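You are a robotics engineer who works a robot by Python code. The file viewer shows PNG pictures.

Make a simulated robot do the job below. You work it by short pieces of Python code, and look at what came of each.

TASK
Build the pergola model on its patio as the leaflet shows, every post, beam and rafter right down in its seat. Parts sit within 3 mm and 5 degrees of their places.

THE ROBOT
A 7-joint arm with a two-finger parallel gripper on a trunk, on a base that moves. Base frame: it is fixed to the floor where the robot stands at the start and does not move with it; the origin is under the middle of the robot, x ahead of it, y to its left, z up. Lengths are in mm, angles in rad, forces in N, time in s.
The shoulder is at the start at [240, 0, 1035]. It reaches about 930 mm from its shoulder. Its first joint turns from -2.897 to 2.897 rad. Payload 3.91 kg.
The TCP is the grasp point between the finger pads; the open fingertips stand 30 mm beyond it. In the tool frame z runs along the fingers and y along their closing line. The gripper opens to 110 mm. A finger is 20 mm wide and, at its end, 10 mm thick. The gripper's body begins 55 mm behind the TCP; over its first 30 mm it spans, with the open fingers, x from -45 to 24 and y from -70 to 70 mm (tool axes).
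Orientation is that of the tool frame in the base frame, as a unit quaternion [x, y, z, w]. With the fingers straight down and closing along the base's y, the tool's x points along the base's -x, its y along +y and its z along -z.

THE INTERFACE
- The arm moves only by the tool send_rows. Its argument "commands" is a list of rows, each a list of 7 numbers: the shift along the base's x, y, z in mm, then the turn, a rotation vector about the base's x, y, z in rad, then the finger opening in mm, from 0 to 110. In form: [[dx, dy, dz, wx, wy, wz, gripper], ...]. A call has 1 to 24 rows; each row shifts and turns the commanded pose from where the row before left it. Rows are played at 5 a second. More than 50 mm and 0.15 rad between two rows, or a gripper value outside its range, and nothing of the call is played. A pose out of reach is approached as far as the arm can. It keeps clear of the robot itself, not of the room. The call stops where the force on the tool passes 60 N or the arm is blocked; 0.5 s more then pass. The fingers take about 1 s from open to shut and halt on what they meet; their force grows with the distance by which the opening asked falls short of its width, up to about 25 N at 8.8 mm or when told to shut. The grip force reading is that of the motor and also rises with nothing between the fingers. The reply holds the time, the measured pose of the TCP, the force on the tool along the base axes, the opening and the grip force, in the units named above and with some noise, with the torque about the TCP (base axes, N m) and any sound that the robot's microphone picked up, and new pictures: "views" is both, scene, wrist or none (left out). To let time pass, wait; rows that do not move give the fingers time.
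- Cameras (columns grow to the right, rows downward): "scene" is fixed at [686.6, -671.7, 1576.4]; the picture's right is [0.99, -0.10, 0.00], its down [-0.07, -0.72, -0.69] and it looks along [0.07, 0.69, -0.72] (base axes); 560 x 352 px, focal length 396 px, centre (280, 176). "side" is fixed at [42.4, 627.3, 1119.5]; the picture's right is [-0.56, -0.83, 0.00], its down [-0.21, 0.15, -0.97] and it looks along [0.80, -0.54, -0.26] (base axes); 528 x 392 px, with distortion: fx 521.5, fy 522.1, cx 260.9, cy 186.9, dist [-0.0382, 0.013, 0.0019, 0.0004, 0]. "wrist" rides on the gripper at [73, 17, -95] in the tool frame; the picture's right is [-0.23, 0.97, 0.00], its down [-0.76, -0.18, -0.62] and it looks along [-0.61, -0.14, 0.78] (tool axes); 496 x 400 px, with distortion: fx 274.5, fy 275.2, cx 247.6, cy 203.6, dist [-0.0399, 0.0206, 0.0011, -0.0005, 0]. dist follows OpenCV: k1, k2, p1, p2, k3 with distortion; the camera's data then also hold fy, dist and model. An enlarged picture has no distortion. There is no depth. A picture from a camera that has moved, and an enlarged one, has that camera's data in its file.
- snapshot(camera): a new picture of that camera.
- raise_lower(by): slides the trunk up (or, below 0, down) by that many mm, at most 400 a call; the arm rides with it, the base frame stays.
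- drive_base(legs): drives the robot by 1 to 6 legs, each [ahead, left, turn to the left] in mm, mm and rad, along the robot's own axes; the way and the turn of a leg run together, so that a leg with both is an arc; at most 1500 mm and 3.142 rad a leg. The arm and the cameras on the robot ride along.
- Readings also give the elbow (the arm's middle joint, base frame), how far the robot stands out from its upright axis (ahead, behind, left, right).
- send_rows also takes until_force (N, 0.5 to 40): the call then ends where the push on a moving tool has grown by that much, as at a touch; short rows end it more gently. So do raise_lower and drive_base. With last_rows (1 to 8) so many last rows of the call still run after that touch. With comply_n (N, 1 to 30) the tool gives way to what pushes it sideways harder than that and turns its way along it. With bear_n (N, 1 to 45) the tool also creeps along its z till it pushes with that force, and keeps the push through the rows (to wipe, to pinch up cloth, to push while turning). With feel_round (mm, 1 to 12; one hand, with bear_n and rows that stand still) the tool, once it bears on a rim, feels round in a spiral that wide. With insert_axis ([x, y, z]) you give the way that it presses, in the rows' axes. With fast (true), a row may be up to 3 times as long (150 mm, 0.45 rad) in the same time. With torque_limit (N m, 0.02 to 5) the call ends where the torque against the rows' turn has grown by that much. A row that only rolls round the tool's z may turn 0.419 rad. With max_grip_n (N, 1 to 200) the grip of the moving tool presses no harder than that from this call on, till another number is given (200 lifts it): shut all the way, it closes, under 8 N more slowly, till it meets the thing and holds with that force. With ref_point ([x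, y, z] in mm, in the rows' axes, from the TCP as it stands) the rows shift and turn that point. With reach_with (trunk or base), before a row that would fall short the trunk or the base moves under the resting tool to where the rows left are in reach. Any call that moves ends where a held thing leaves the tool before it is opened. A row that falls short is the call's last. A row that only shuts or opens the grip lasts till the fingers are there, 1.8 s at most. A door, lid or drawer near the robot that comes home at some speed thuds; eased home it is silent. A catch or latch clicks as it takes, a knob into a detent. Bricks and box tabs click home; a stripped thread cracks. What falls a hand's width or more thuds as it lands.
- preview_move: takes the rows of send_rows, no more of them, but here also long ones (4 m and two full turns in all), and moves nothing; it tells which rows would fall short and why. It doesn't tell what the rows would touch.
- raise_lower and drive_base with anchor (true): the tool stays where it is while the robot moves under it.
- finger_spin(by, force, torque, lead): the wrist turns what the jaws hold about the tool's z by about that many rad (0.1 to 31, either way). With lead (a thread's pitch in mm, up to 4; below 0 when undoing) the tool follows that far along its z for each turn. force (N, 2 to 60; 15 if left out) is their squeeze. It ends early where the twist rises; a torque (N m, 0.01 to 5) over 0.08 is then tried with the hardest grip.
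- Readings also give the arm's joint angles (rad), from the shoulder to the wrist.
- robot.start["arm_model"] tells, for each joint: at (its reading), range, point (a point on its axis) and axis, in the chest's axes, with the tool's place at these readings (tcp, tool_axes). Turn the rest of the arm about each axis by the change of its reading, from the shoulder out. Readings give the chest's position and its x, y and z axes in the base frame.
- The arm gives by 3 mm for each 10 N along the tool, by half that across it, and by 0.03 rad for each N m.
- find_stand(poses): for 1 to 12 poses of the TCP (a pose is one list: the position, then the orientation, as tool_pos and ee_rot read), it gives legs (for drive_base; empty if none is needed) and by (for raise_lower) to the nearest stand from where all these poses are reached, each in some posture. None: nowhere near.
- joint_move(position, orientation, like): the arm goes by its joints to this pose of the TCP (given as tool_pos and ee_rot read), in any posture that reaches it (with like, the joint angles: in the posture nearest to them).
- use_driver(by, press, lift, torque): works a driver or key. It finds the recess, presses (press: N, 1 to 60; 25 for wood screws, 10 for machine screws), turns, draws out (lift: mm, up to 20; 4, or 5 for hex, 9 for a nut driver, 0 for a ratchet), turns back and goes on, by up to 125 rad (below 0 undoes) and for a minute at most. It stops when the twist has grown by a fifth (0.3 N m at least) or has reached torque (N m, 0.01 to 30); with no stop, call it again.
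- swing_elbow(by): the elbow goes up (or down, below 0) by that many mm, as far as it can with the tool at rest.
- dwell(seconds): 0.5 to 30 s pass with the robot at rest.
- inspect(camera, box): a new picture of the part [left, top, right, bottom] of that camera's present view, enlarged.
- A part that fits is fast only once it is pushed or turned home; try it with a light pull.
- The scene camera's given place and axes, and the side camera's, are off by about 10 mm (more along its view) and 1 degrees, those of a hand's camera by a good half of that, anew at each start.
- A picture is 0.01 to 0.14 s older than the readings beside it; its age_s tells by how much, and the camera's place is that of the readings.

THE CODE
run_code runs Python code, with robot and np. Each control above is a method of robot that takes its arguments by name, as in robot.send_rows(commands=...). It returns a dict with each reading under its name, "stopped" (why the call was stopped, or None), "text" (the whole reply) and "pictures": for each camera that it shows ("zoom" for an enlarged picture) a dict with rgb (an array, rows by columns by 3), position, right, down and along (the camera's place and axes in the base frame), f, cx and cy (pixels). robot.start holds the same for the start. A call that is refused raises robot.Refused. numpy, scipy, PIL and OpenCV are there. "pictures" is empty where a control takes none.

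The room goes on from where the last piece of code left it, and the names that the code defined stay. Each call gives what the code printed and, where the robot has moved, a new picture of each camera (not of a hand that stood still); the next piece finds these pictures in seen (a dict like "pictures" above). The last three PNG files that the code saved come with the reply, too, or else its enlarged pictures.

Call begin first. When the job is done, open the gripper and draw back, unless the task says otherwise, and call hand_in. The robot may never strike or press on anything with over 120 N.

Request:
begin()

```text
The code runs in /workdir/runs/start0.
clock: 0.0
tool_pos: [552.3, -47.9, 1111.4]
ee_rot: [-0.001, 1.0, 0.0, 0.0]
force: [0.4, -0.1, -0.5]
wrist_torque: [0.0, -0.01, 0.01]
finger_gap: 109.7
gripper_force: 0.1
joint angles: [-1.093, 2.023, 0.963, 2.086, 0.862, 1.805, 1.918]
elbow: [412.1, 265.0, 1211.2]
trunk travel left (down, up): [-550.0, 132.0]
robot x, y, heading: [1.5, 1.2, -0.002]
stands out: [600.0, 340.0, 340.0, 340.0]
chest position: [140.7, -1.4, 1035.3]
chest axes: [[1.0, 0.0, 0.0], [0.0, 1.0, 0.0], [0.0, 0.0, 1.0]]
at 0 s; pictures: scene, wrist, side
```

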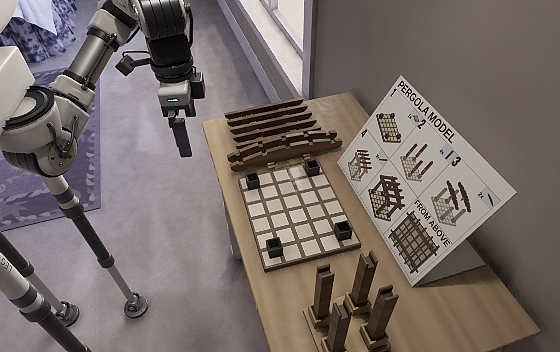

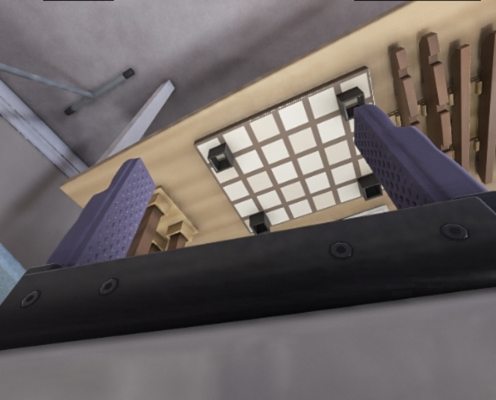

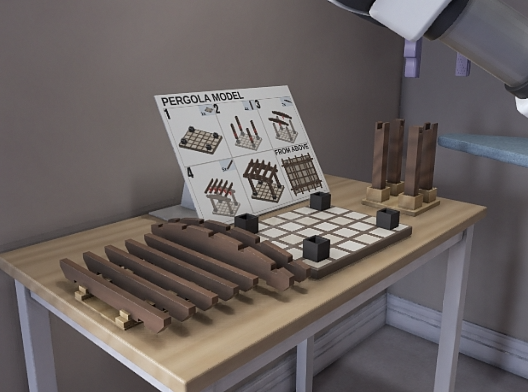

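```python
from PIL import Image
import cv2
print(robot.start.keys())
print(robot.start['arm_model'])
for k,v in robot.start['pictures'].items():
    print(k,{a:b for a,b in v.items() if a!='rgb'})
def zoom(cam,box,name):
    r=robot.inspect(camera=cam,box=box)
    p=r['pictures']['zoom']
    Image.fromarray(p['rgb']).save(name)
    print(name,p['rgb'].shape,{a:b for a,b in p.items() if a!='rgb'})
    return p
zoom('side',[150,80,335,225],'a.png')
zoom('scene',[330,70,520,290],'b.png')
zoom('side',[50,200,320,345],'c.png')
```

```text
dict_keys(['stopped', 'text', 'clock', 'tool_pos', 'ee_rot', 'force', 'wrist_torque', 'finger_gap', 'gripper_force', 'joint angles', 'elbow', 'trunk travel left (down, up)', 'robot x, y, heading', 'stands out', 'chest position', 'chest axes', 'pictures', 'arm_model'])
{'at': [-1.0931, 2.02284, 0.96377, 2.08549, 0.86272, 1.80502, 1.91881], 'range': [[-2.86234, 2.86234], [-1.15192, 2.16421], [-2.56563, 2.56563], [0.03491, 2.56563], [-2.86234, 2.86234], [-2.00713, 2.00713], [-3.00197, 3.00197]], 'point': [[100.0, 0.0, 100.0], [100.0, 0.0, 0.0], [144.7, 86.3, 47.2], [270.6, 266.5, 175.3], [332.2, 175.2, 224.4], [413.3, -48.6, 281.1], [413.3, -48.6, 211.1]], 'axis': [[0.0, 0.0, -1.0], [0.888, -0.4598, 0.0], [0.4136, 0.7989, 0.4368], [0.6715, 0.0563, -0.7389], [0.3316, -0.9145, 0.2317], [0.9401, 0.3409, 0.0001], [0.0, 0.0005, -1.0]], 'slides': [False, False, False, False, False, False, False], 'tcp': [413.3, -48.5, 76.1], 'tool_axes': [[-1.0, 0.0001, 0.0], [0.0001, 1.0, 0.0005], [0.0, 0.0005, -1.0]]}
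scene {'position': array([ 686.6, -671.7, 1576.4]), 'right': array([ 0.9948, -0.1017,  0.    ]), 'down': array([-0.0737, -0.721 , -0.689 ]), 'along': array([ 0.0701,  0.6854, -0.7248]), 'f': 395.8, 'cx': 280.0, 'cy': 176.0, 'age_s': 0.043}
wrist {'position': array([ 480.9,  -32. , 1205. ]), 'right': array([ 2.269e-01,  9.739e-01, -1.000e-04]), 'down': array([ 0.7619, -0.1774,  0.6229]), 'along': array([ 0.6067, -0.1415, -0.7823]), 'f': 274.5, 'cx': 247.6, 'cy': 203.6, 'fy': 275.2, 'dist': array([-0.0399,  0.0206,  0.0011, -0.0005,  0.    ]), 'model': 'radial', 'age_s': 0.035}
side {'position': array([  42.4,  627.3, 1119.5]), 'right': array([-0.5608, -0.828 ,  0.    ]), 'down': array([-0.2146,  0.1453, -0.9658]), 'along': array([ 0.7997, -0.5416, -0.2592]), 'f': 521.5, 'cx': 260.9, 'cy': 186.9, 'fy': 522.1, 'dist': array([-0.0382,  0.013 ,  0.0019,  0.0004,  0.    ]), 'model': 'radial', 'age_s': 0.071}
a.png (393, 528, 3) {'position': array([  42.4,  627.3, 1119.5]), 'right': array([-0.5608, -0.828 ,  0.    ]), 'down': array([-0.2146,  0.1453, -0.9658]), 'along': array([ 0.7997, -0.5416, -0.2592]), 'f': 1408.9, 'cx': 314.0, 'cy': 289.8, 'age_s': 0.071}
b.png (352, 560, 3) {'position': array([ 686.6, -671.7, 1576.4]), 'right': array([ 0.9948, -0.1017,  0.    ]), 'down': array([-0.0737, -0.721 , -0.689 ]), 'along': array([ 0.0701,  0.6854, -0.7248]), 'f': 633.3, 'cx': 112.0, 'cy': 169.6, 'age_s': 0.043}
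c.png (393, 528, 3) {'position': array([  42.4,  627.3, 1119.5]), 'right': array([-0.5608, -0.828 ,  0.    ]), 'down': array([-0.2146,  0.1453, -0.9658]), 'along': array([ 0.7997, -0.5416, -0.2592]), 'f': 1012.9, 'cx': 412.9, 'cy': 29.3, 'age_s': 0.071}
at 0 s; pictures: a.png, b.png, c.png
```

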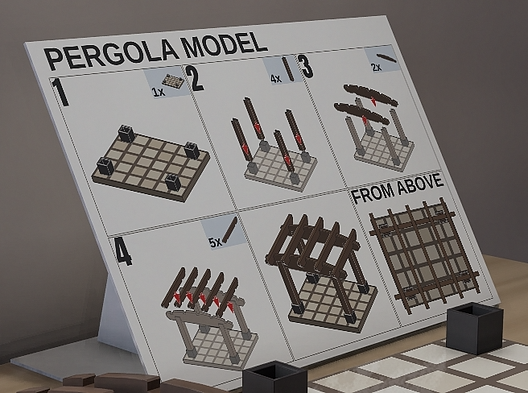

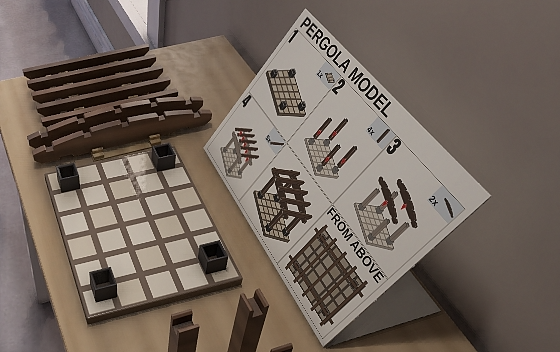

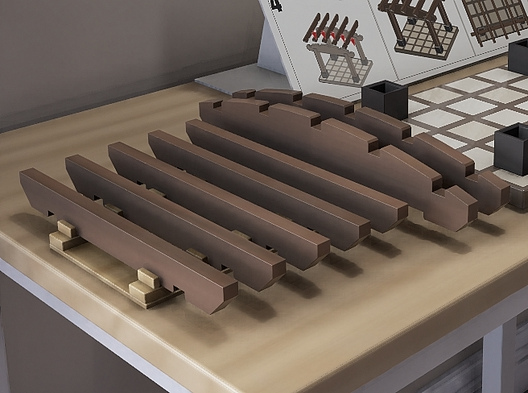

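```python
zoom('side',[205,90,305,155],'a.png')
zoom('side',[235,140,335,212],'b.png')
zoom('side',[180,150,265,222],'c.png')
```

```text
a.png (393, 528, 3) {'position': array([  42.4,  627.3, 1119.5]), 'right': array([-0.5608, -0.828 ,  0.    ]), 'down': array([-0.2146,  0.1453, -0.9658]), 'along': array([ 0.7997, -0.5416, -0.2592]), 'f': 2747.9, 'cx': 295.2, 'cy': 536.0, 'age_s': 0.071}
b.png (393, 528, 3) {'position': array([  42.4,  627.3, 1119.5]), 'right': array([-0.5608, -0.828 ,  0.    ]), 'down': array([-0.2146,  0.1453, -0.9658]), 'along': array([ 0.7997, -0.5416, -0.2592]), 'f': 2750.3, 'cx': 136.7, 'cy': 253.8, 'age_s': 0.071}
c.png (393, 528, 3) {'position': array([  42.4,  627.3, 1119.5]), 'right': array([-0.5608, -0.828 ,  0.    ]), 'down': array([-0.2146,  0.1453, -0.9658]), 'along': array([ 0.7997, -0.5416, -0.2592]), 'f': 2842.9, 'cx': 473.6, 'cy': 201.4, 'age_s': 0.071}
at 0 s; pictures: a.png, b.png, c.png
```

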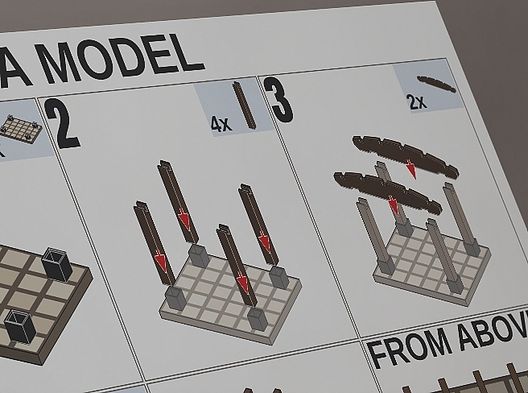

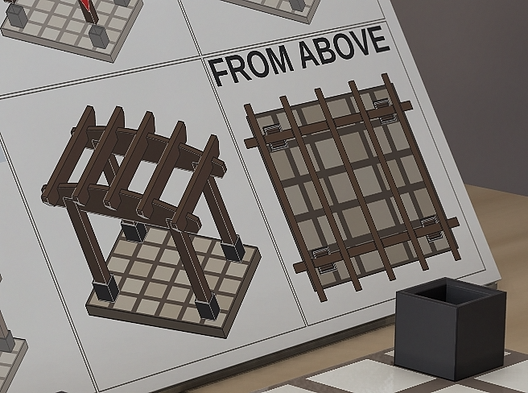

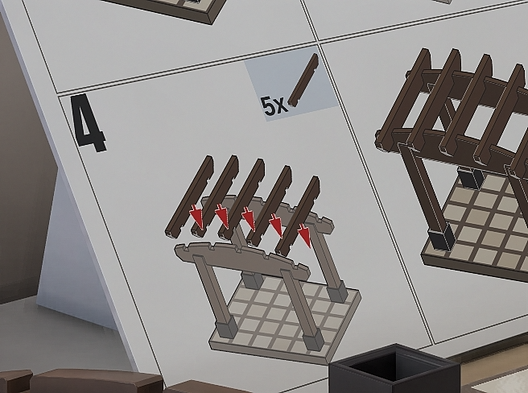

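```python
zoom('side',[340,110,460,220],'a.png')
zoom('scene',[285,240,415,352],'b.png')
zoom('scene',[215,90,355,195],'c.png')
```

```text
a.png (393, 528, 3) {'position': array([  42.4,  627.3, 1119.5]), 'right': array([-0.5608, -0.828 ,  0.    ]), 'down': array([-0.2146,  0.1453, -0.9658]), 'along': array([ 0.7997, -0.5416, -0.2592]), 'f': 1852.7, 'cx': -232.5, 'cy': 275.0, 'age_s': 0.071}
b.png (352, 560, 3) {'position': array([ 686.6, -671.7, 1576.4]), 'right': array([ 0.9948, -0.1017,  0.    ]), 'down': array([-0.0737, -0.721 , -0.689 ]), 'along': array([ 0.0701,  0.6854, -0.7248]), 'f': 1244.1, 'cx': 60.0, 'cy': -201.1, 'age_s': 0.043}
c.png (352, 560, 3) {'position': array([ 686.6, -671.7, 1576.4]), 'right': array([ 0.9948, -0.1017,  0.    ]), 'down': array([-0.0737, -0.721 , -0.689 ]), 'along': array([ 0.0701,  0.6854, -0.7248]), 'f': 1327.0, 'cx': 263.2, 'cy': 288.3, 'age_s': 0.043}
at 0 s; pictures: a.png, b.png, c.png
```

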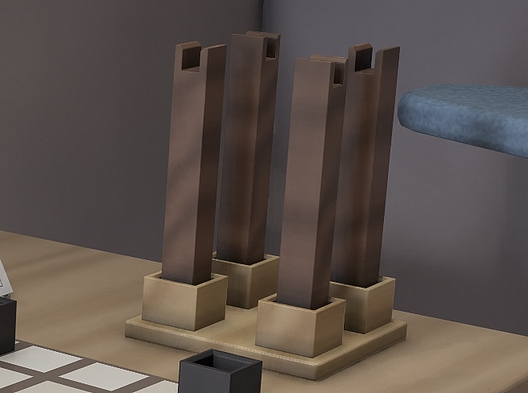

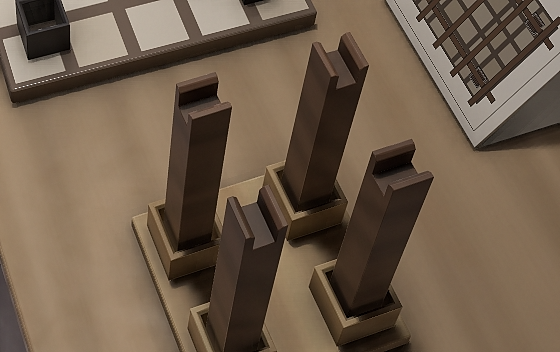

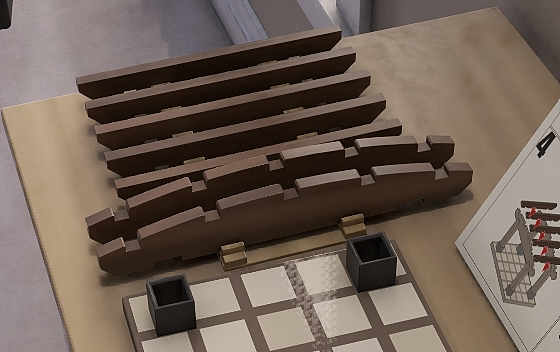

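```python
from scipy.spatial.transform import Rotation as Rot
from scipy.optimize import least_squares
np.set_printoptions(precision=2,suppress=True,linewidth=150)
def camK(p):
    return np.array([[p['f'],0,p['cx']],[0,p.get('fy',p['f']),p['cy']],[0,0,1.]]), np.array(p.get('dist',np.zeros(5)),float)
def camR(p):
    M=np.array([p['right'],p['down'],p['along']],float).T
    u,s,vt=np.linalg.svd(M); return u@vt
def ray(p,uv):
    K,d=camK(p)
    n=cv2.undistortPoints(np.array([[uv]],float),K,d)[0,0]
    v=camR(p)@np.array([n[0],n[1],1.]); return np.array(p['position'],float),v/np.linalg.norm(v)
def proj(p,X):
    K,d=camK(p); X=np.atleast_2d(np.array(X,float))
    Xc=(X-p['position'])@camR(p)
    return cv2.projectPoints(Xc,np.zeros(3),np.zeros(3),K,d)[0][:,0]
def tri(obs):
    A=np.zeros((3,3));b=np.zeros(3);rs=[]
    for p,uv in obs:
        o,v=ray(p,uv);M=np.eye(3)-np.outer(v,v);A+=M;b+=M@o;rs.append((o,M))
    X=np.linalg.solve(A,b); return X,[round(np.linalg.norm(M@(X-o)),1) for o,M in rs]
def onz(p,uv,z):
    o,v=ray(p,uv); return o+v*(z-o[2])/v[2]
S=robot.start['pictures']
for a,b in [((251,177),(316,241)),((311,164),(246,219)),((273,243),(388,212)),((343,227),(320,196)),((203,122),(184,381))]:
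    print(tri([(S['scene'],a),(S['side'],b)]))
# post tops
for a,b in [((325,270),(425,124)),((368,257),(381,123))]:
    print(tri([(S['scene'],a),(S['side'],b)]))
print(robot.start['text'])
```

```text
(array([685.44,  74.18, 795.33]), [np.float64(3.0), np.float64(3.0)])
(array([855.67, 108.86, 794.12]), [np.float64(3.0), np.float64(3.0)])
(array([ 725.38, -147.08,  797.94]), [np.float64(2.3), np.float64(2.3)])
(array([ 898.97, -115.69,  794.72]), [np.float64(2.5), np.float64(2.5)])
(array([536.6 , 401.21, 736.02]), [np.float64(1.9), np.float64(1.9)])
(array([ 798.79, -324.04,  956.26]), [np.float64(4.2), np.float64(4.2)])
(array([ 891.34, -292.76,  945.5 ]), [np.float64(4.2), np.float64(4.2)])
clock: 0.0
tool_pos: [552.3, -47.9, 1111.4]
ee_rot: [-0.001, 1.0, 0.0, 0.0]
force: [0.4, -0.1, -0.5]
wrist_torque: [0.0, -0.01, 0.01]
finger_gap: 109.7
gripper_force: 0.1
joint angles: [-1.093, 2.023, 0.963, 2.086, 0.862, 1.805, 1.918]
elbow: [412.1, 265.0, 1211.2]
trunk travel left (down, up): [-550.0, 132.0]
robot x, y, heading: [1.5, 1.2, -0.002]
stands out: [600.0, 340.0, 340.0, 340.0]
chest position: [140.7, -1.4, 1035.3]
chest axes: [[1.0, 0.0, 0.0], [0.0, 1.0, 0.0], [0.0, 0.0, 1.0]]
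at 0 s; pictures: none, as the robot has not moved
```

```python
import time, pickle
R0=Rot.from_quat([0,1,0,0])
def RT(yaw=0,pitch=0,roll=0):
    # degrees: yaw about base z, pitch about (yawed) y, roll about (yawed) x
    return Rot.from_euler('ZYX',[yaw,pitch,roll],degrees=True)*R0
st={'last':robot.start,'grip':110.}
def pose(r=None):
    r=r or st['last']; return np.array(r['tool_pos'],float),Rot.from_quat(r['ee_rot'])
def rep(r=None,tag=''):
    r=r or st['last']; p,R=pose(r)
    print(tag,'pos',p,'ypr',(R*R0.inv()).as_euler('ZYX',degrees=True),'F',np.array(r['force']),'T',r['wrist_torque'],'gap',r['finger_gap'],'gf',r['gripper_force'],'stop',r['stopped'])
def send(rows,**kw):
    r=robot.send_rows(commands=[[float(x) for x in w] for w in rows],**kw); st['last']=r; st['grip']=rows[-1][6]; return r
def mkrows(P,R,step=40,rstep=0.12,g=None,frm=None):
    p,r=frm or pose(); P=np.array(P,float); R=r if R is None else R
    d=P-p; w=(R*r.inv()).as_rotvec()
    n=int(max(1,np.ceil(np.linalg.norm(d)/step),np.ceil(np.linalg.norm(w)/rstep)))
    g=st['grip'] if g is None else g
    return [list(d/n)+list(w/n)+[g] for _ in range(n)]
def goto(P,R=None,step=40,rstep=0.12,g=None,fix=0,**kw):
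    rows=mkrows(P,R,step,rstep,g)
    while rows:
        r=send(rows[:24],**kw); rows=rows[24:]
        if r['stopped']: rep(r,'STOP'); return r
    for i in range(fix):
        r=send(mkrows(P,R,step,rstep,g)+[[0]*6+[st['grip']]],**kw)
    return r
def still(n=2,**kw):
    return send([[0]*6+[st['grip']]]*n,**kw)
print(robot.preview_move(commands=mkrows([760,-20,1030],RT(10,15)))['text'])
r=goto([760,-20,1030],RT(10,15)); print(r['text'])
r=still(2,views='wrist'); print(r['text'])
```

```text
every row is in reach
clock: 1.9
tool_pos: [762.4, -18.5, 1027.5]
ee_rot: [-0.083, 0.988, -0.011, -0.13]
force: [0.1, -0.1, 0.7]
wrist_torque: [0.03, 0.03, -0.03]
finger_gap: 109.7
gripper_force: 0.1
joint angles: [-0.695, 1.878, 1.44, 1.349, 1.08, 1.922, 2.213]
elbow: [525.0, 194.1, 1151.4]
joints allow a turn about the tool's z of: [0.698, -5.236]
trunk travel left (down, up): [-550.0, 132.0]
robot x, y, heading: [1.5, 1.2, -0.002]
stands out: [874.0, 340.0, 340.0, 340.0]
chest position: [140.7, -1.4, 1035.0]
chest axes: [[1.0, 0.0, -0.0001], [0.0, 1.0, 0.0], [0.0001, 0.0, 1.0]]
clock: 2.4
tool_pos: [762.4, -18.7, 1027.8]
ee_rot: [-0.083, 0.988, -0.012, -0.129]
force: [-0.7, 0.4, -0.8]
mean force: [0.12, 0.13, 0.08]
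wrist_torque: [0.05, -0.03, -0.01]
finger_gap: 109.7
gripper_force: 0.0
joint angles: [-0.695, 1.878, 1.438, 1.351, 1.08, 1.922, 2.211]
elbow: [525.0, 194.1, 1151.4]
joints allow a turn about the tool's z of: [0.698, -5.236]
trunk travel left (down, up): [-550.0, 132.0]
robot x, y, heading: [1.5, 1.2, -0.002]
stands out: [874.0, 340.0, 340.0, 340.0]
chest position: [140.7, -1.4, 1035.0]
chest axes: [[1.0, 0.0, 0.0], [0.0, 1.0, 0.0], [0.0, 0.0, 1.0]]
at 2 s; pictures: scene, wrist, side
```

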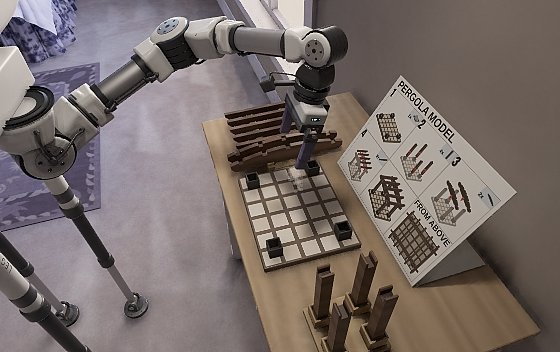

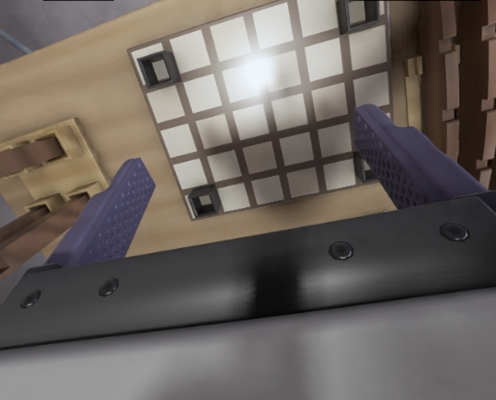

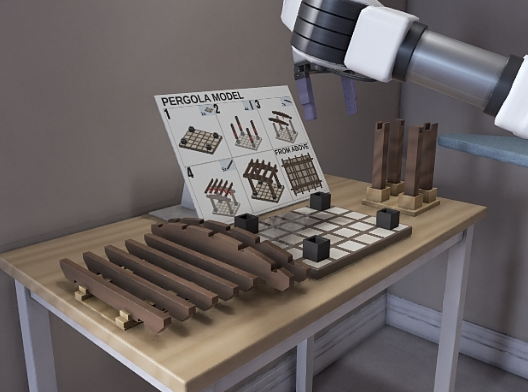

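```python
SIZE={'wrist':(496,400),'scene':(560,352),'side':(528,392)}
def big(cam,box=None,s=3.0):
    W,H=SIZE[cam]
    box=box or ([0,0,496,280] if cam=='wrist' else [0,0,W,H])
    tw,th=W/s,H/s
    nx=int(np.ceil((box[2]-box[0]-tw)/(tw*0.88)-1e-6))+1 if box[2]-box[0]>tw else 1
    ny=int(np.ceil((box[3]-box[1]-th)/(th*0.88)-1e-6))+1 if box[3]-box[1]>th else 1
    xs=np.linspace(box[0],max(box[0],box[2]-tw),nx); ys=np.linspace(box[1],max(box[1],box[3]-th),ny)
    ts=[]
    for y in ys:
        for x in xs:
            x=min(x,W-tw);y=min(y,H-th)
            r=robot.inspect(camera=cam,box=[int(round(x)),int(round(y)),int(round(x+tw)),int(round(y+th))])
            ts.append(r['pictures']['zoom'])
    f=np.mean([t['f'] for t in ts])
    x0=min((0-t['cx'])/t['f'] for t in ts);x1=max((t['rgb'].shape[1]-t['cx'])/t['f'] for t in ts)
    y0=min((0-t['cy'])/t['f'] for t in ts);y1=max((t['rgb'].shape[0]-t['cy'])/t['f'] for t in ts)
    cx,cy=-x0*f,-y0*f; Wb,Hb=int((x1-x0)*f),int((y1-y0)*f)
    acc=np.zeros((Hb,Wb,3),np.float32);ws=np.zeros((Hb,Wb),np.float32)
    for t in ts:
        k=f/t['f'];h,w=t['rgb'].shape[:2]
        # continuous coords (pixel centre at +0.5)
        M=np.array([[k,0,cx-k*t['cx']+0.5*k-0.5],[0,k,cy-k*t['cy']+0.5*k-0.5]])
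        wx=np.minimum(np.arange(w)+.5,w-np.arange(w)-.5);wy=np.minimum(np.arange(h)+.5,h-np.arange(h)-.5)
        wt=(np.minimum(np.minimum.outer(wy,wx),20)**2).astype(np.float32)
        a=cv2.warpAffine(t['rgb'].astype(np.float32),M,(Wb,Hb),flags=cv2.INTER_CUBIC,borderMode=cv2.BORDER_REPLICATE)
        b=cv2.warpAffine(wt,M,(Wb,Hb))
        acc+=a*b[...,None];ws+=b
    img=np.clip(acc/np.maximum(ws,1e-6)[...,None],0,255).astype(np.uint8)
    out={'rgb':img,'f':f,'cx':cx-0.5,'cy':cy-0.5,'cam':cam}
    out['position']=np.mean([t['position'] for t in ts],0)
    for k in('right','down','along'): out[k]=np.mean([t[k] for t in ts],0)
    out['sd']=np.std([t['position'] for t in ts],0)
    out['tool']=pose()
    return out
def save(p,name):
    Image.fromarray(p['rgb'] if isinstance(p,dict) else p).save(name)
t0=time.time()
V={}
V['p0']=big('wrist'); print(time.time()-t0,V['p0']['rgb'].shape,{a:b for a,b in V['p0'].items() if a!='rgb'})
save(V['p0'],'a.png')
p,R=pose(); print(R.inv().apply(V['p0']['position']-p), R.inv().as_matrix()@camR(V['p0']))
r=robot.inspect(camera='wrist',box=[0,0,100,80]); print(r.keys(), r['text'])
```

```text
7.663721084594727 (826, 1475, 3) {'f': np.float64(796.4499999999999), 'cx': np.float64(735.2182994571392), 'cy': np.float64(601.4878992551446), 'cam': 'wrist', 'position': array([ 715.6,   -9.2, 1138.3]), 'right': array([ 0.05,  1.  , -0.06]), 'down': array([ 0.91, -0.02,  0.41]), 'along': array([ 0.4 , -0.08, -0.91]), 'sd': array([0., 0., 0.]), 'tool': (array([ 762.4,  -18.7, 1027.8]), Rotation.from_matrix(array([[-0.95, -0.17, -0.25],
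                            [-0.16,  0.99, -0.05],
                            [ 0.26, -0.  , -0.97]])))}
[ 71.46  16.93 -95.38] [[-0.23 -0.76 -0.61]
 [ 0.97 -0.18 -0.14]
 [ 0.   -0.62  0.78]]
dict_keys(['stopped', 'text', '4.80 times; it has an f, cx and cy of its own', 'pictures']) 4.80 times; it has an f, cx and cy of its own
at 2 s; pictures: a.png
```

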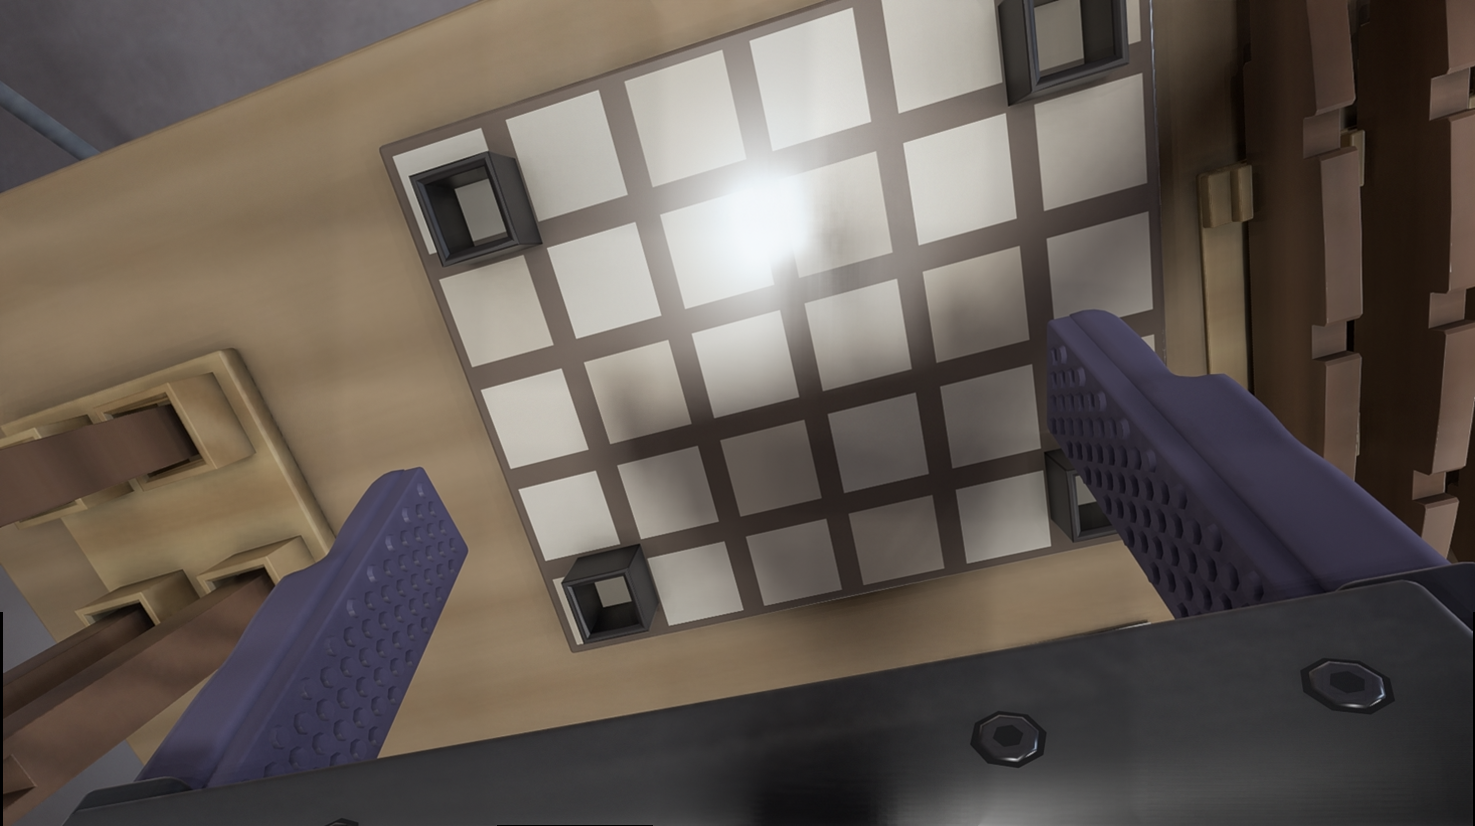

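```python
for a,b in [((401,75),(155,95)),((517,192),(289,85)),((337,162),(200,222)),((412,286),(334,193))]:
    print(tri([(S['scene'],a),(S['side'],b)]))
for i in range(6):
    r=still(1,views='wrist'); w=r['pictures']['wrist']; p,R=pose()
    print(p,r['ee_rot'],w['position'],w['along']*100,R.inv().apply(w['position']-p),r['joint angles'])
```

```text
(array([1089.32,  186.82, 1018.74]), [np.float64(4.0), np.float64(4.0)])
(array([1176.09, -231.97, 1021.11]), [np.float64(0.4), np.float64(0.4)])
(array([947.56, 153.61, 762.64]), [np.float64(13.7), np.float64(13.7)])
(array([1027.08, -268.06,  751.44]), [np.float64(3.2), np.float64(3.2)])
[ 762.3  -18.7 1027.8] [-0.083, 0.988, -0.012, -0.129] [ 715.6   -9.2 1138.3] [ 40.26  -7.83 -91.21] [ 71.37  16.92 -95.41] [-0.695, 1.878, 1.438, 1.351, 1.08, 1.922, 2.211]
[ 762.3  -18.7 1027.8] [-0.083, 0.988, -0.012, -0.129] [ 715.6   -9.2 1138.3] [ 40.25  -7.83 -91.21] [ 71.37  16.92 -95.41] [-0.695, 1.878, 1.438, 1.351, 1.08, 1.922, 2.211]
[ 762.3  -18.7 1027.8] [-0.083, 0.988, -0.012, -0.129] [ 715.6   -9.2 1138.3] [ 40.24  -7.84 -91.21] [ 71.37  16.92 -95.41] [-0.695, 1.878, 1.438, 1.351, 1.08, 1.922, 2.211]
[ 762.3  -18.7 1027.8] [-0.083, 0.988, -0.012, -0.129] [ 715.6   -9.2 1138.3] [ 40.24  -7.84 -91.21] [ 71.37  16.92 -95.41] [-0.695, 1.878, 1.438, 1.351, 1.08, 1.922, 2.211]
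[ 762.3  -18.7 1027.8] [-0.083, 0.988, -0.012, -0.129] [ 715.6   -9.2 1138.3] [ 40.24  -7.84 -91.21] [ 71.37  16.92 -95.41] [-0.695, 1.878, 1.438, 1.351, 1.08, 1.922, 2.211]
[ 762.3  -18.7 1027.8] [-0.083, 0.988, -0.012, -0.129] [ 715.6   -9.2 1138.3] [ 40.24  -7.84 -91.21] [ 71.37  16.92 -95.41] [-0.695, 1.878, 1.438, 1.351, 1.08, 1.922, 2.211]
at 4 s; pictures: scene, wrist, side
```

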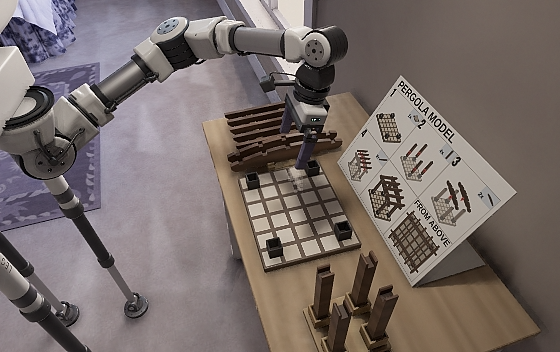

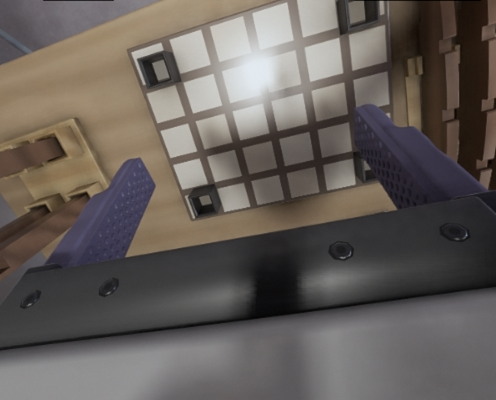

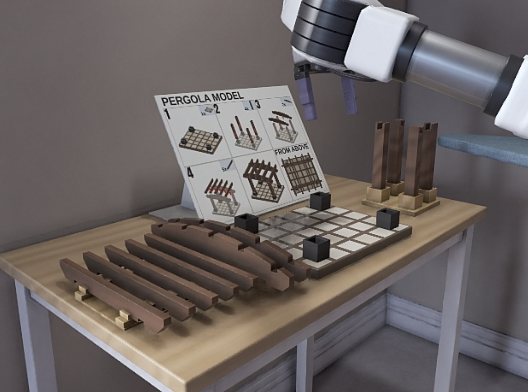

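```python
def view(name,P,R,box=None,s=3.0,fix=0):
    r=goto(P,R,fix=fix)
    if r['stopped']: raise RuntimeError(r['text'])
    still(3); V[name]=big('wrist',box,s); V[name]['q']=st['last']['joint angles']
    p,Rr=pose(); rep(tag=name); print('   camoff',Rr.inv().apply(V[name]['position']-p),'q',st['last']['joint angles'])
view('p1',[720,-25,1000],RT(10,15))
view('p2',[800,-15,950],RT(10,0))
view('p3',[770,-40,1000],RT(55,12))
view('p4',[795,-70,1010],RT(100,15))
view('p5',[790,0,960],RT(100,0))
save(V['p2'],'a.png');save(V['p4'],'b.png');save(V['p5'],'c.png')
```

```text
p1 pos [719.4 -26.9 999.6] ypr [10.19 15.35 -0.02] F [-0.7 -0.1  0.5] T [-0.01, -0.01, 0.02] gap 109.7 gf 0.1 stop None
   camoff [ 71.44  17.07 -95.29] q [-0.792, 1.862, 1.438, 1.576, 1.045, 1.838, 2.098]
p2 pos [801.3 -13.7 951.8] ypr [10.21 -0.25  0.21] F [ 0.1 -0.4  0.2] T [0.0, 0.01, 0.0] gap 109.7 gf 0.1 stop None
   camoff [ 70.99  16.26 -95.75] q [-0.744, 1.817, 1.518, 1.499, 1.333, 1.641, 2.196]
p3 pos [768.5 -40.5 999.7] ypr [54.83 12.01  0.02] F [0.1 0.2 0.2] T [0.04, -0.05, 0.0] gap 109.7 gf 0.1 stop None
   camoff [ 72.3   16.26 -95.03] q [-0.771, 1.883, 1.48, 1.487, 1.056, 1.653, 1.415]
p4 pos [ 794.6  -69.8 1011.2] ypr [100.15  15.26  -0.03] F [ 0.1  0.1 -0.5] T [-0.01, 0.02, -0.02] gap 109.7 gf 0.1 stop None
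   camoff [ 72.75  15.74 -95.22] q [-0.768, 1.923, 1.491, 1.51, 1.068, 1.45, 0.621]
p5 pos [788.8  -0.1 959.1] ypr [100.14  -0.31  -0.19] F [0.1 0.8 0. ] T [0.02, -0.01, -0.02] gap 109.7 gf 0.1 stop None
   camoff [ 74.69  16.59 -95.66] q [-0.799, 1.908, 1.587, 1.552, 1.239, 1.564, 0.648]
at 15 s; pictures: scene, wrist, side, a.png, b.png, c.png
```

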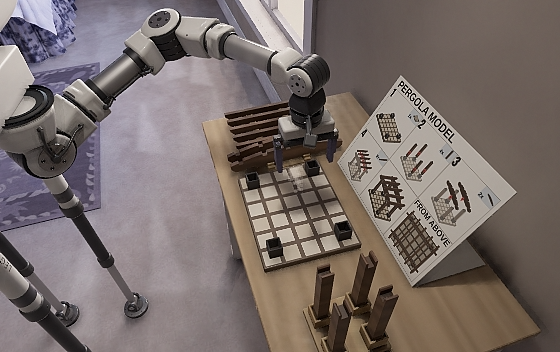

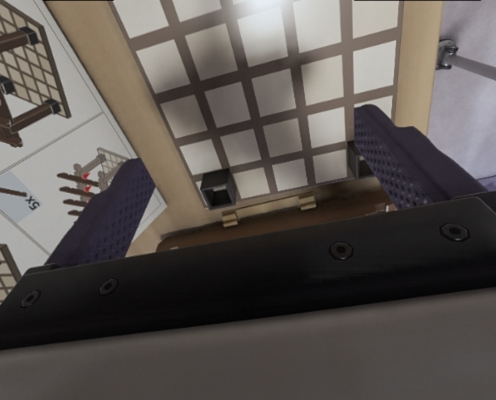

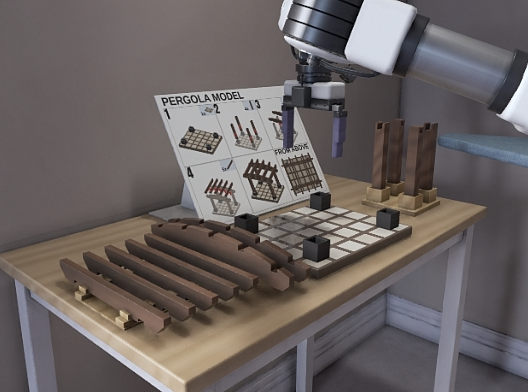

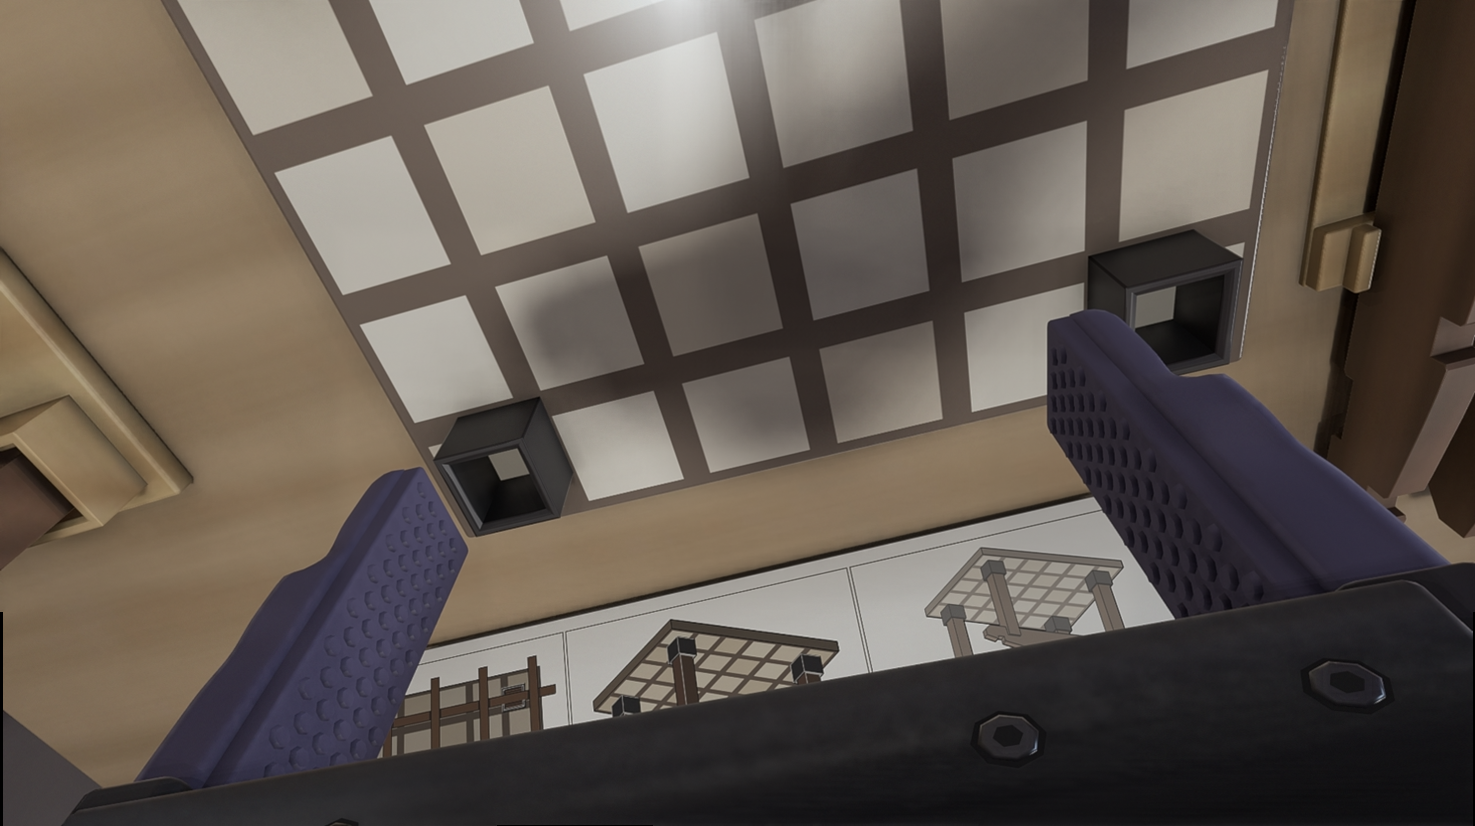

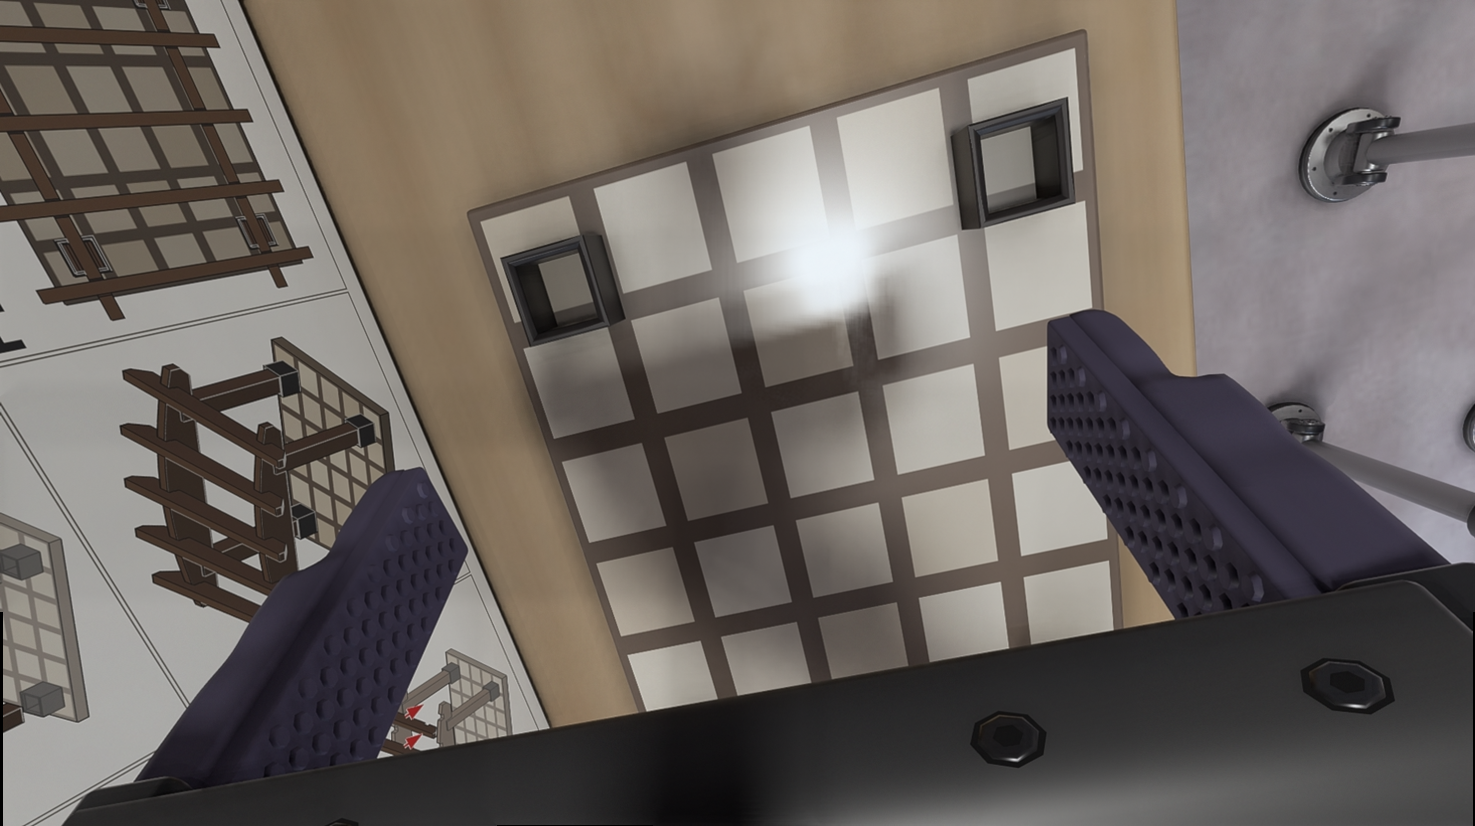

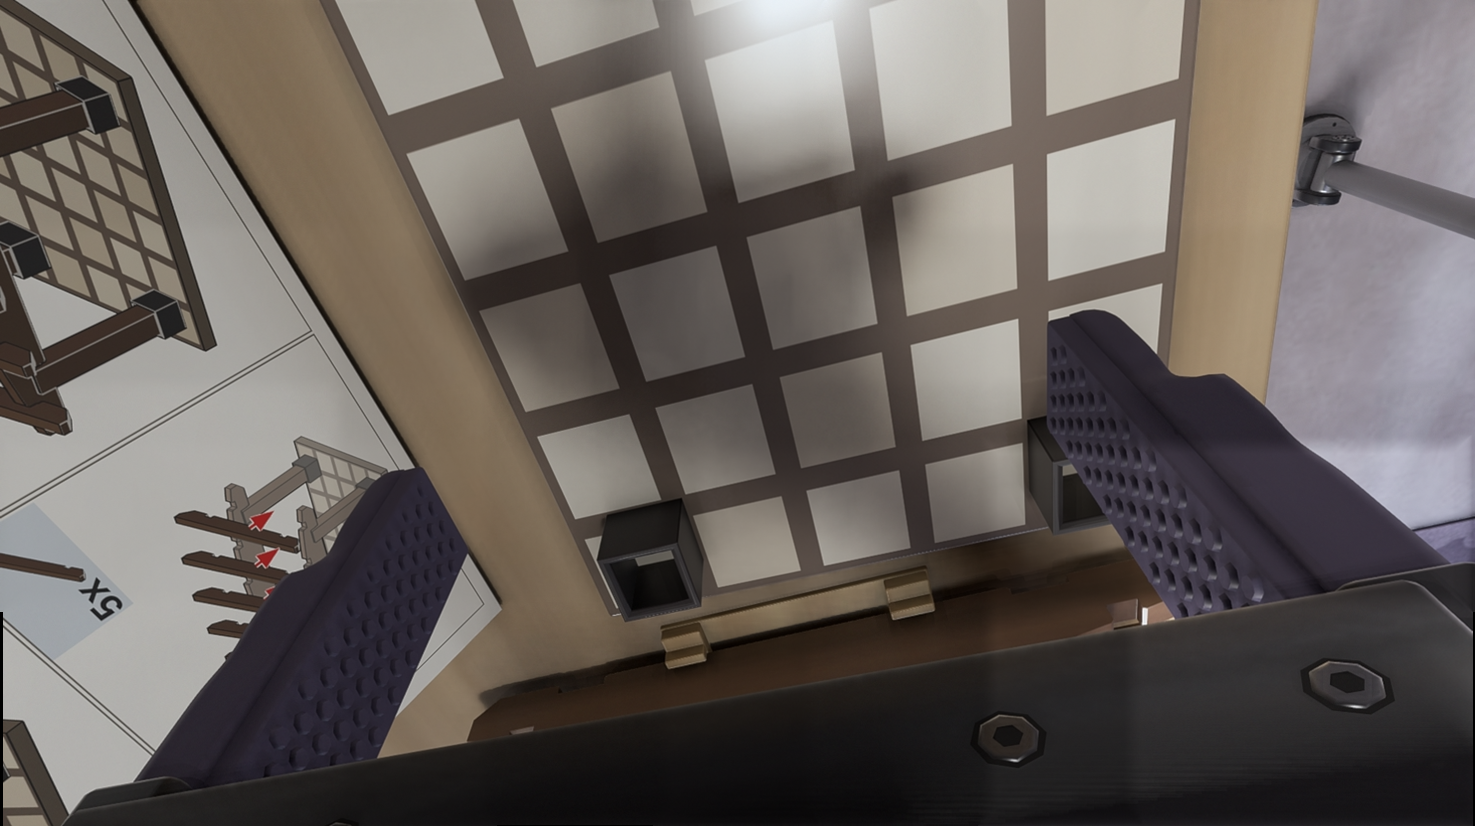

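```python
from scipy.ndimage import map_coordinates, gaussian_filter
w0=V['p0']
pts={(0,1,-1,-1):(507,120),(0,1,-1,1):(598,91),(0,1,1,1):(627,195),(1,0,-1,-1):(440,280),(1,0,-1,1):(527,254),(1,0,1,1):(553,343),(1,0,1,-1):(473,366),(4,4,-1,-1):(956,492),(4,4,1,1):(1050,547),(4,4,1,-1):(966,563),(1,5,-1,-1):(1035,107),(1,5,-1,1):(1142,73),(1,5,1,1):(1146,183),(1,5,1,-1):(1043,209)}
def Rz(a): return Rot.from_euler('z',a,degrees=True).as_matrix()
def tilept(g,i,j,a,b):
    # g: x,y,z,yaw,px,py,sx,sy
    return np.array(g[:3])+Rz(g[3])@np.array([(i-2)*g[4]+a*g[6]/2,(j-2.5)*g[5]+b*g[7]/2,0])
def f(x):
    g=[x[0],x[1],765,*x[2:]]
    return np.concatenate([proj(w0,tilept(g,*k))[0]-v for k,v in pts.items()])
s=least_squares(f,[790,-20,10,45,45,36,36]); print(s.x,np.abs(s.fun).max())
g0=np.array([s.x[0],s.x[1],765,*s.x[2:]])
def pj(C,X):
    # C=(pos,Rm,f,cx,cy)
    Xc=(np.atleast_2d(X)-C[0])@C[1]; return np.stack([C[2]*Xc[:,0]/Xc[:,2]+C[3],C[2]*Xc[:,1]/Xc[:,2]+C[4]],1)
def C_of(v): return (np.array(v['position'],float),camR(v),v['f'],v['cx'],v['cy'])
def draw(v,C,segs,col=(255,0,0),img=None,k=1):
    img=(v['rgb'].copy() if k==1 else cv2.resize(v['rgb'],None,fx=k,fy=k,interpolation=cv2.INTER_CUBIC)) if img is None else img
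    for A,B in segs:
        if min(((np.array([A,B])-C[0])@C[1])[:,2])<10: continue
        u=((pj(C,np.array([A,B]))+.5)*k-.5)*16
        if np.abs(u).max()>1e6: continue
        cv2.line(img,tuple(int(round(t)) for t in u[0]),tuple(int(round(t)) for t in u[1]),col,1,cv2.LINE_AA,4)
    return img
def tilesegs(g):
    o=[]
    for i in range(5):
        for j in range(6):
            c=[tilept(g,i,j,a,b) for a,b in[(-1,-1),(1,-1),(1,1),(-1,1)]]
            o+=[(c[k],c[(k+1)%4]) for k in range(4)]
    return o
ims=[cv2.resize(draw(V[n],C_of(V[n]),tilesegs(g0)),None,fx=.5,fy=.5,interpolation=cv2.INTER_AREA)[:410,:735] for n in['p0','p1','p2','p3','p4','p5']]
save(np.vstack([np.hstack(ims[i:i+2]) for i in(0,2,4)]),'a.png')
```

```text
[758.46  -4.7   11.31  49.58  51.55  38.2   40.4 ] 2.817119212799412
at 15 s; pictures: a.png
```

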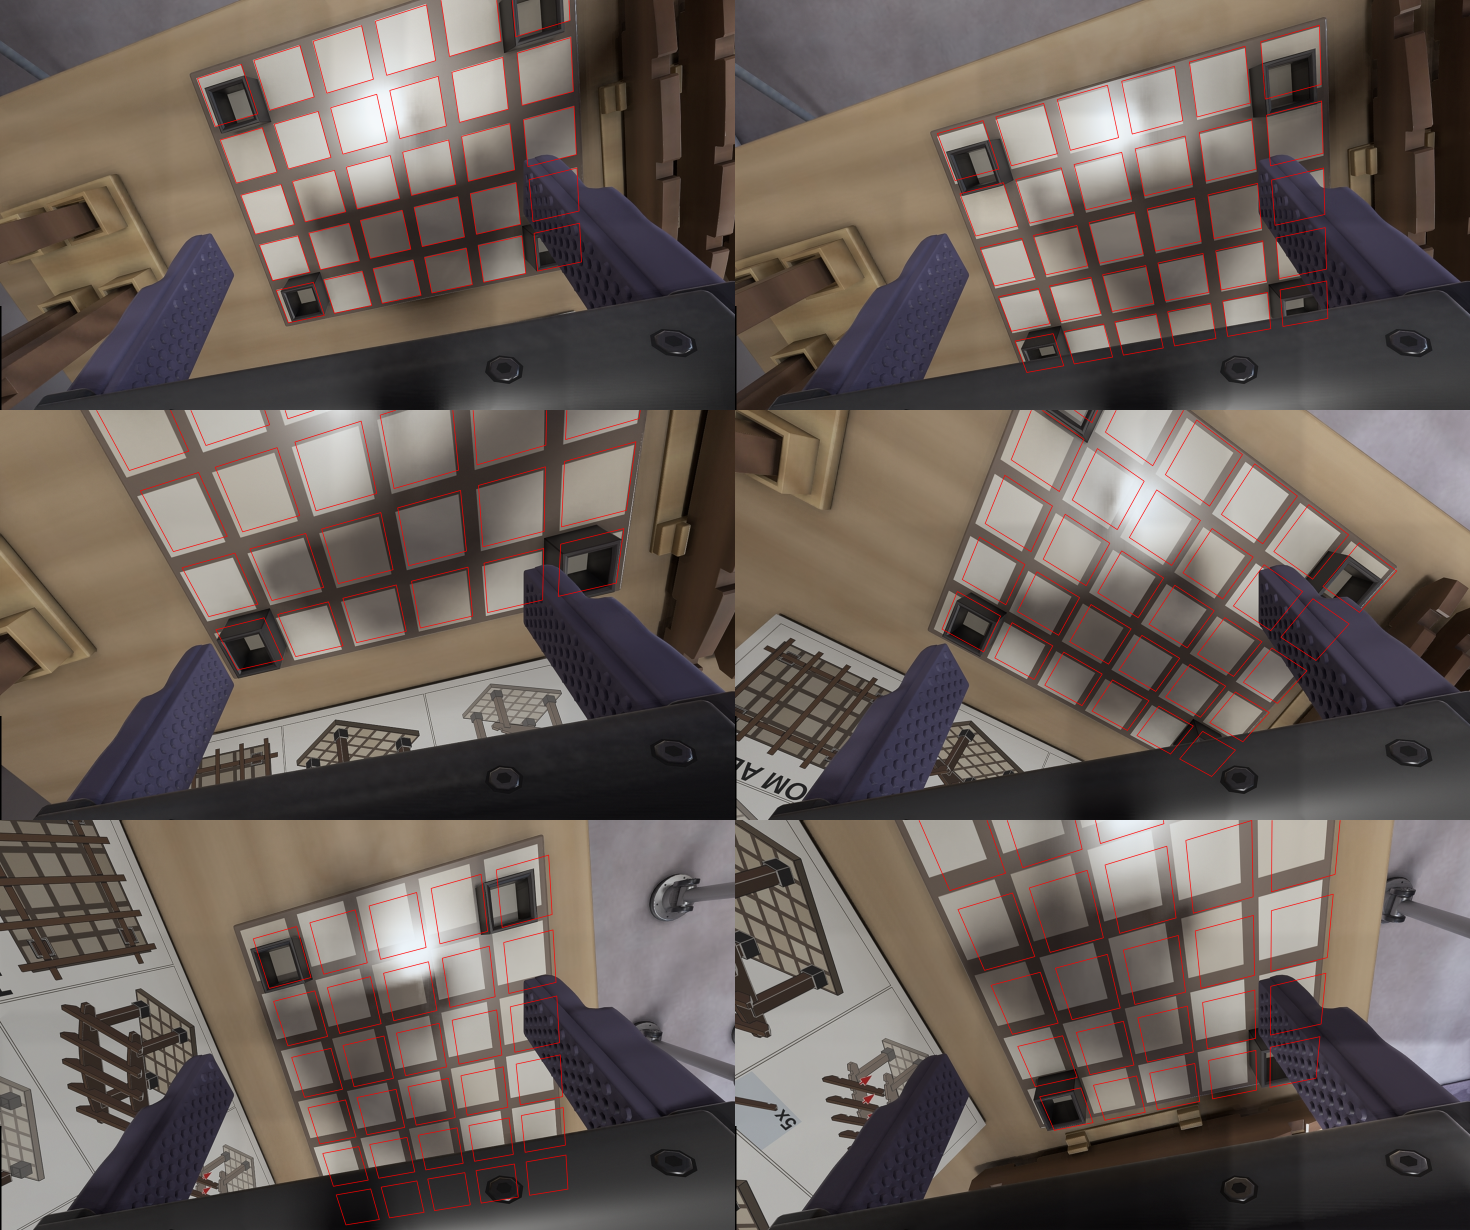

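```python
import matplotlib
from matplotlib.path import Path
gp=np.array([(0,826),(0,790),(125,770),(275,565),(320,540),(370,465),(425,458),(478,548),(392,748),(1165,610),(1037,430),(1037,315),(1095,300),(1130,315),(1180,365),(1235,365),(1310,440),(1475,550),(1475,900),(0,900)],float)
gpath=Path((gp-[w0['cx'],w0['cy']])/w0['f'])
def gray(v,sig=0.8):
    if 'g' not in v: v['g']=gaussian_filter(np.log(v['rgb'].astype(float).mean(2)+12),sig)
    return v['g']
def free(v,u,m=6):
    H,W=v['rgb'].shape[:2]
    ok=(u[:,0]>m)&(u[:,0]<W-m)&(u[:,1]>m)&(u[:,1]<H-m)
    if v.get('cam')=='wrist': ok&=~gpath.contains_points((u-[v['cx'],v['cy']])/v['f'])
    return ok
def edgepts(v,C,segs,rng=6,n=6,pol=1,thr=0.02,t0=0.15,t1=0.85,G=None):
    # returns list of (seg index, pixel); pol: +1 brighter on the left of A->B in 3D-projected order given by normal sign
    G=gray(v) if G is None else G; out=[]
    ds=np.arange(-rng,rng+.01,.5)
    for k,(A,B) in enumerate(segs):
        if min(((np.array([A,B])-C[0])@C[1])[:,2])<10: continue
        ts=np.linspace(t0,t1,n); u=pj(C,A+np.outer(ts,B-A)); e=pj(C,np.array([A,B])); t=e[1]-e[0]; t/=np.linalg.norm(t)+1e-9; nn=np.array([t[1],-t[0]])
        for q in u[free(v,u,rng+3)]:
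            pr=np.mean([map_coordinates(G,[(q[1]+o*t[1])+ds*nn[1],(q[0]+o*t[0])+ds*nn[0]],order=1) for o in(-2,-1,0,1,2)],0)
            d=np.gradient(pr,.5); pl=pol[k] if np.ndim(pol) else pol
            d=d*pl if pl else np.abs(d)
            i=np.argmax(d)
            if d[i]<thr or i<1 or i>len(d)-2: continue
            den=d[i-1]-2*d[i]+d[i+1]; off=0.5*(d[i-1]-d[i+1])/den if den<0 else 0
            out.append((k,q+nn*(ds[i]+off*.5)))
    return out
def segres(C,segs,E):
    if not len(E): return np.zeros(0)
    idx=np.array([e[0] for e in E]);U=np.array([e[1] for e in E]);Sg=np.array(segs)
    a=pj(C,Sg[idx,0]);b=pj(C,Sg[idx,1]);t=b-a;t/=np.linalg.norm(t,axis=1)[:,None]
    return (U-a)[:,0]*t[:,1]-(U-a)[:,1]*t[:,0]
def pert(C,x): return (C[0]+x[:3],Rot.from_rotvec(x[3:6]).as_matrix()@C[1],*C[2:])
inner=[k for k in range(120) if (k//4) not in (0,5,24,29)]
def tsegs(g): s=tilesegs(g); return [s[k] for k in inner]
def gridfit(v,C,g,coarse=True):
    sg=tsegs(g); G=gray(v)
    if coarse:
        Sg=np.array(sg);mid=Sg.mean(1);d=Sg[:,1]-Sg[:,0];d/=np.linalg.norm(d,axis=1)[:,None];nn=np.stack([-d[:,1],d[:,0],0*d[:,0]],1)
        best=(-1e9,)
        for dx in np.arange(-20,21,2):
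            for dy in np.arange(-20,21,2):
                C2=pert(C,np.array([dx,dy,0,0,0,0]));a=pj(C2,mid+3*nn);b=pj(C2,mid-3*nn);ok=free(v,a)&free(v,b)
                sc=np.clip(map_coordinates(G,a[ok].T[::-1],order=1)-map_coordinates(G,b[ok].T[::-1],order=1),-.3,.3).mean()
                if sc>best[0]: best=(sc,C2)
        C=best[1]
    for rng in(10,5,3):
        E=edgepts(v,C,sg,rng,pol=1)
        s=least_squares(lambda x:segres(pert(C,x),sg,E),np.zeros(6),loss='soft_l1',f_scale=.5,x_scale=[1,1,1,.003,.003,.003]);C=pert(C,s.x)
    E=[e for e,r in zip(E,s.fun) if abs(r)<2]
    return C,E,np.sqrt(np.mean(s.fun[np.abs(s.fun)<2]**2))
names=['p0','p1','p2','p3','p4','p5'];CF={};EE={}
for n in names:
    CF[n],EE[n],rms=gridfit(V[n],C_of(V[n]),g0); print(n,len(EE[n]),rms,CF[n][0]-V[n]['position'])
```

```text
Traceback (most recent call last):
  File "code10", line 2, in <module>
    import matplotlib
ModuleNotFoundError: No module named 'matplotlib'
at 15 s; pictures: none, as the robot has not moved
```

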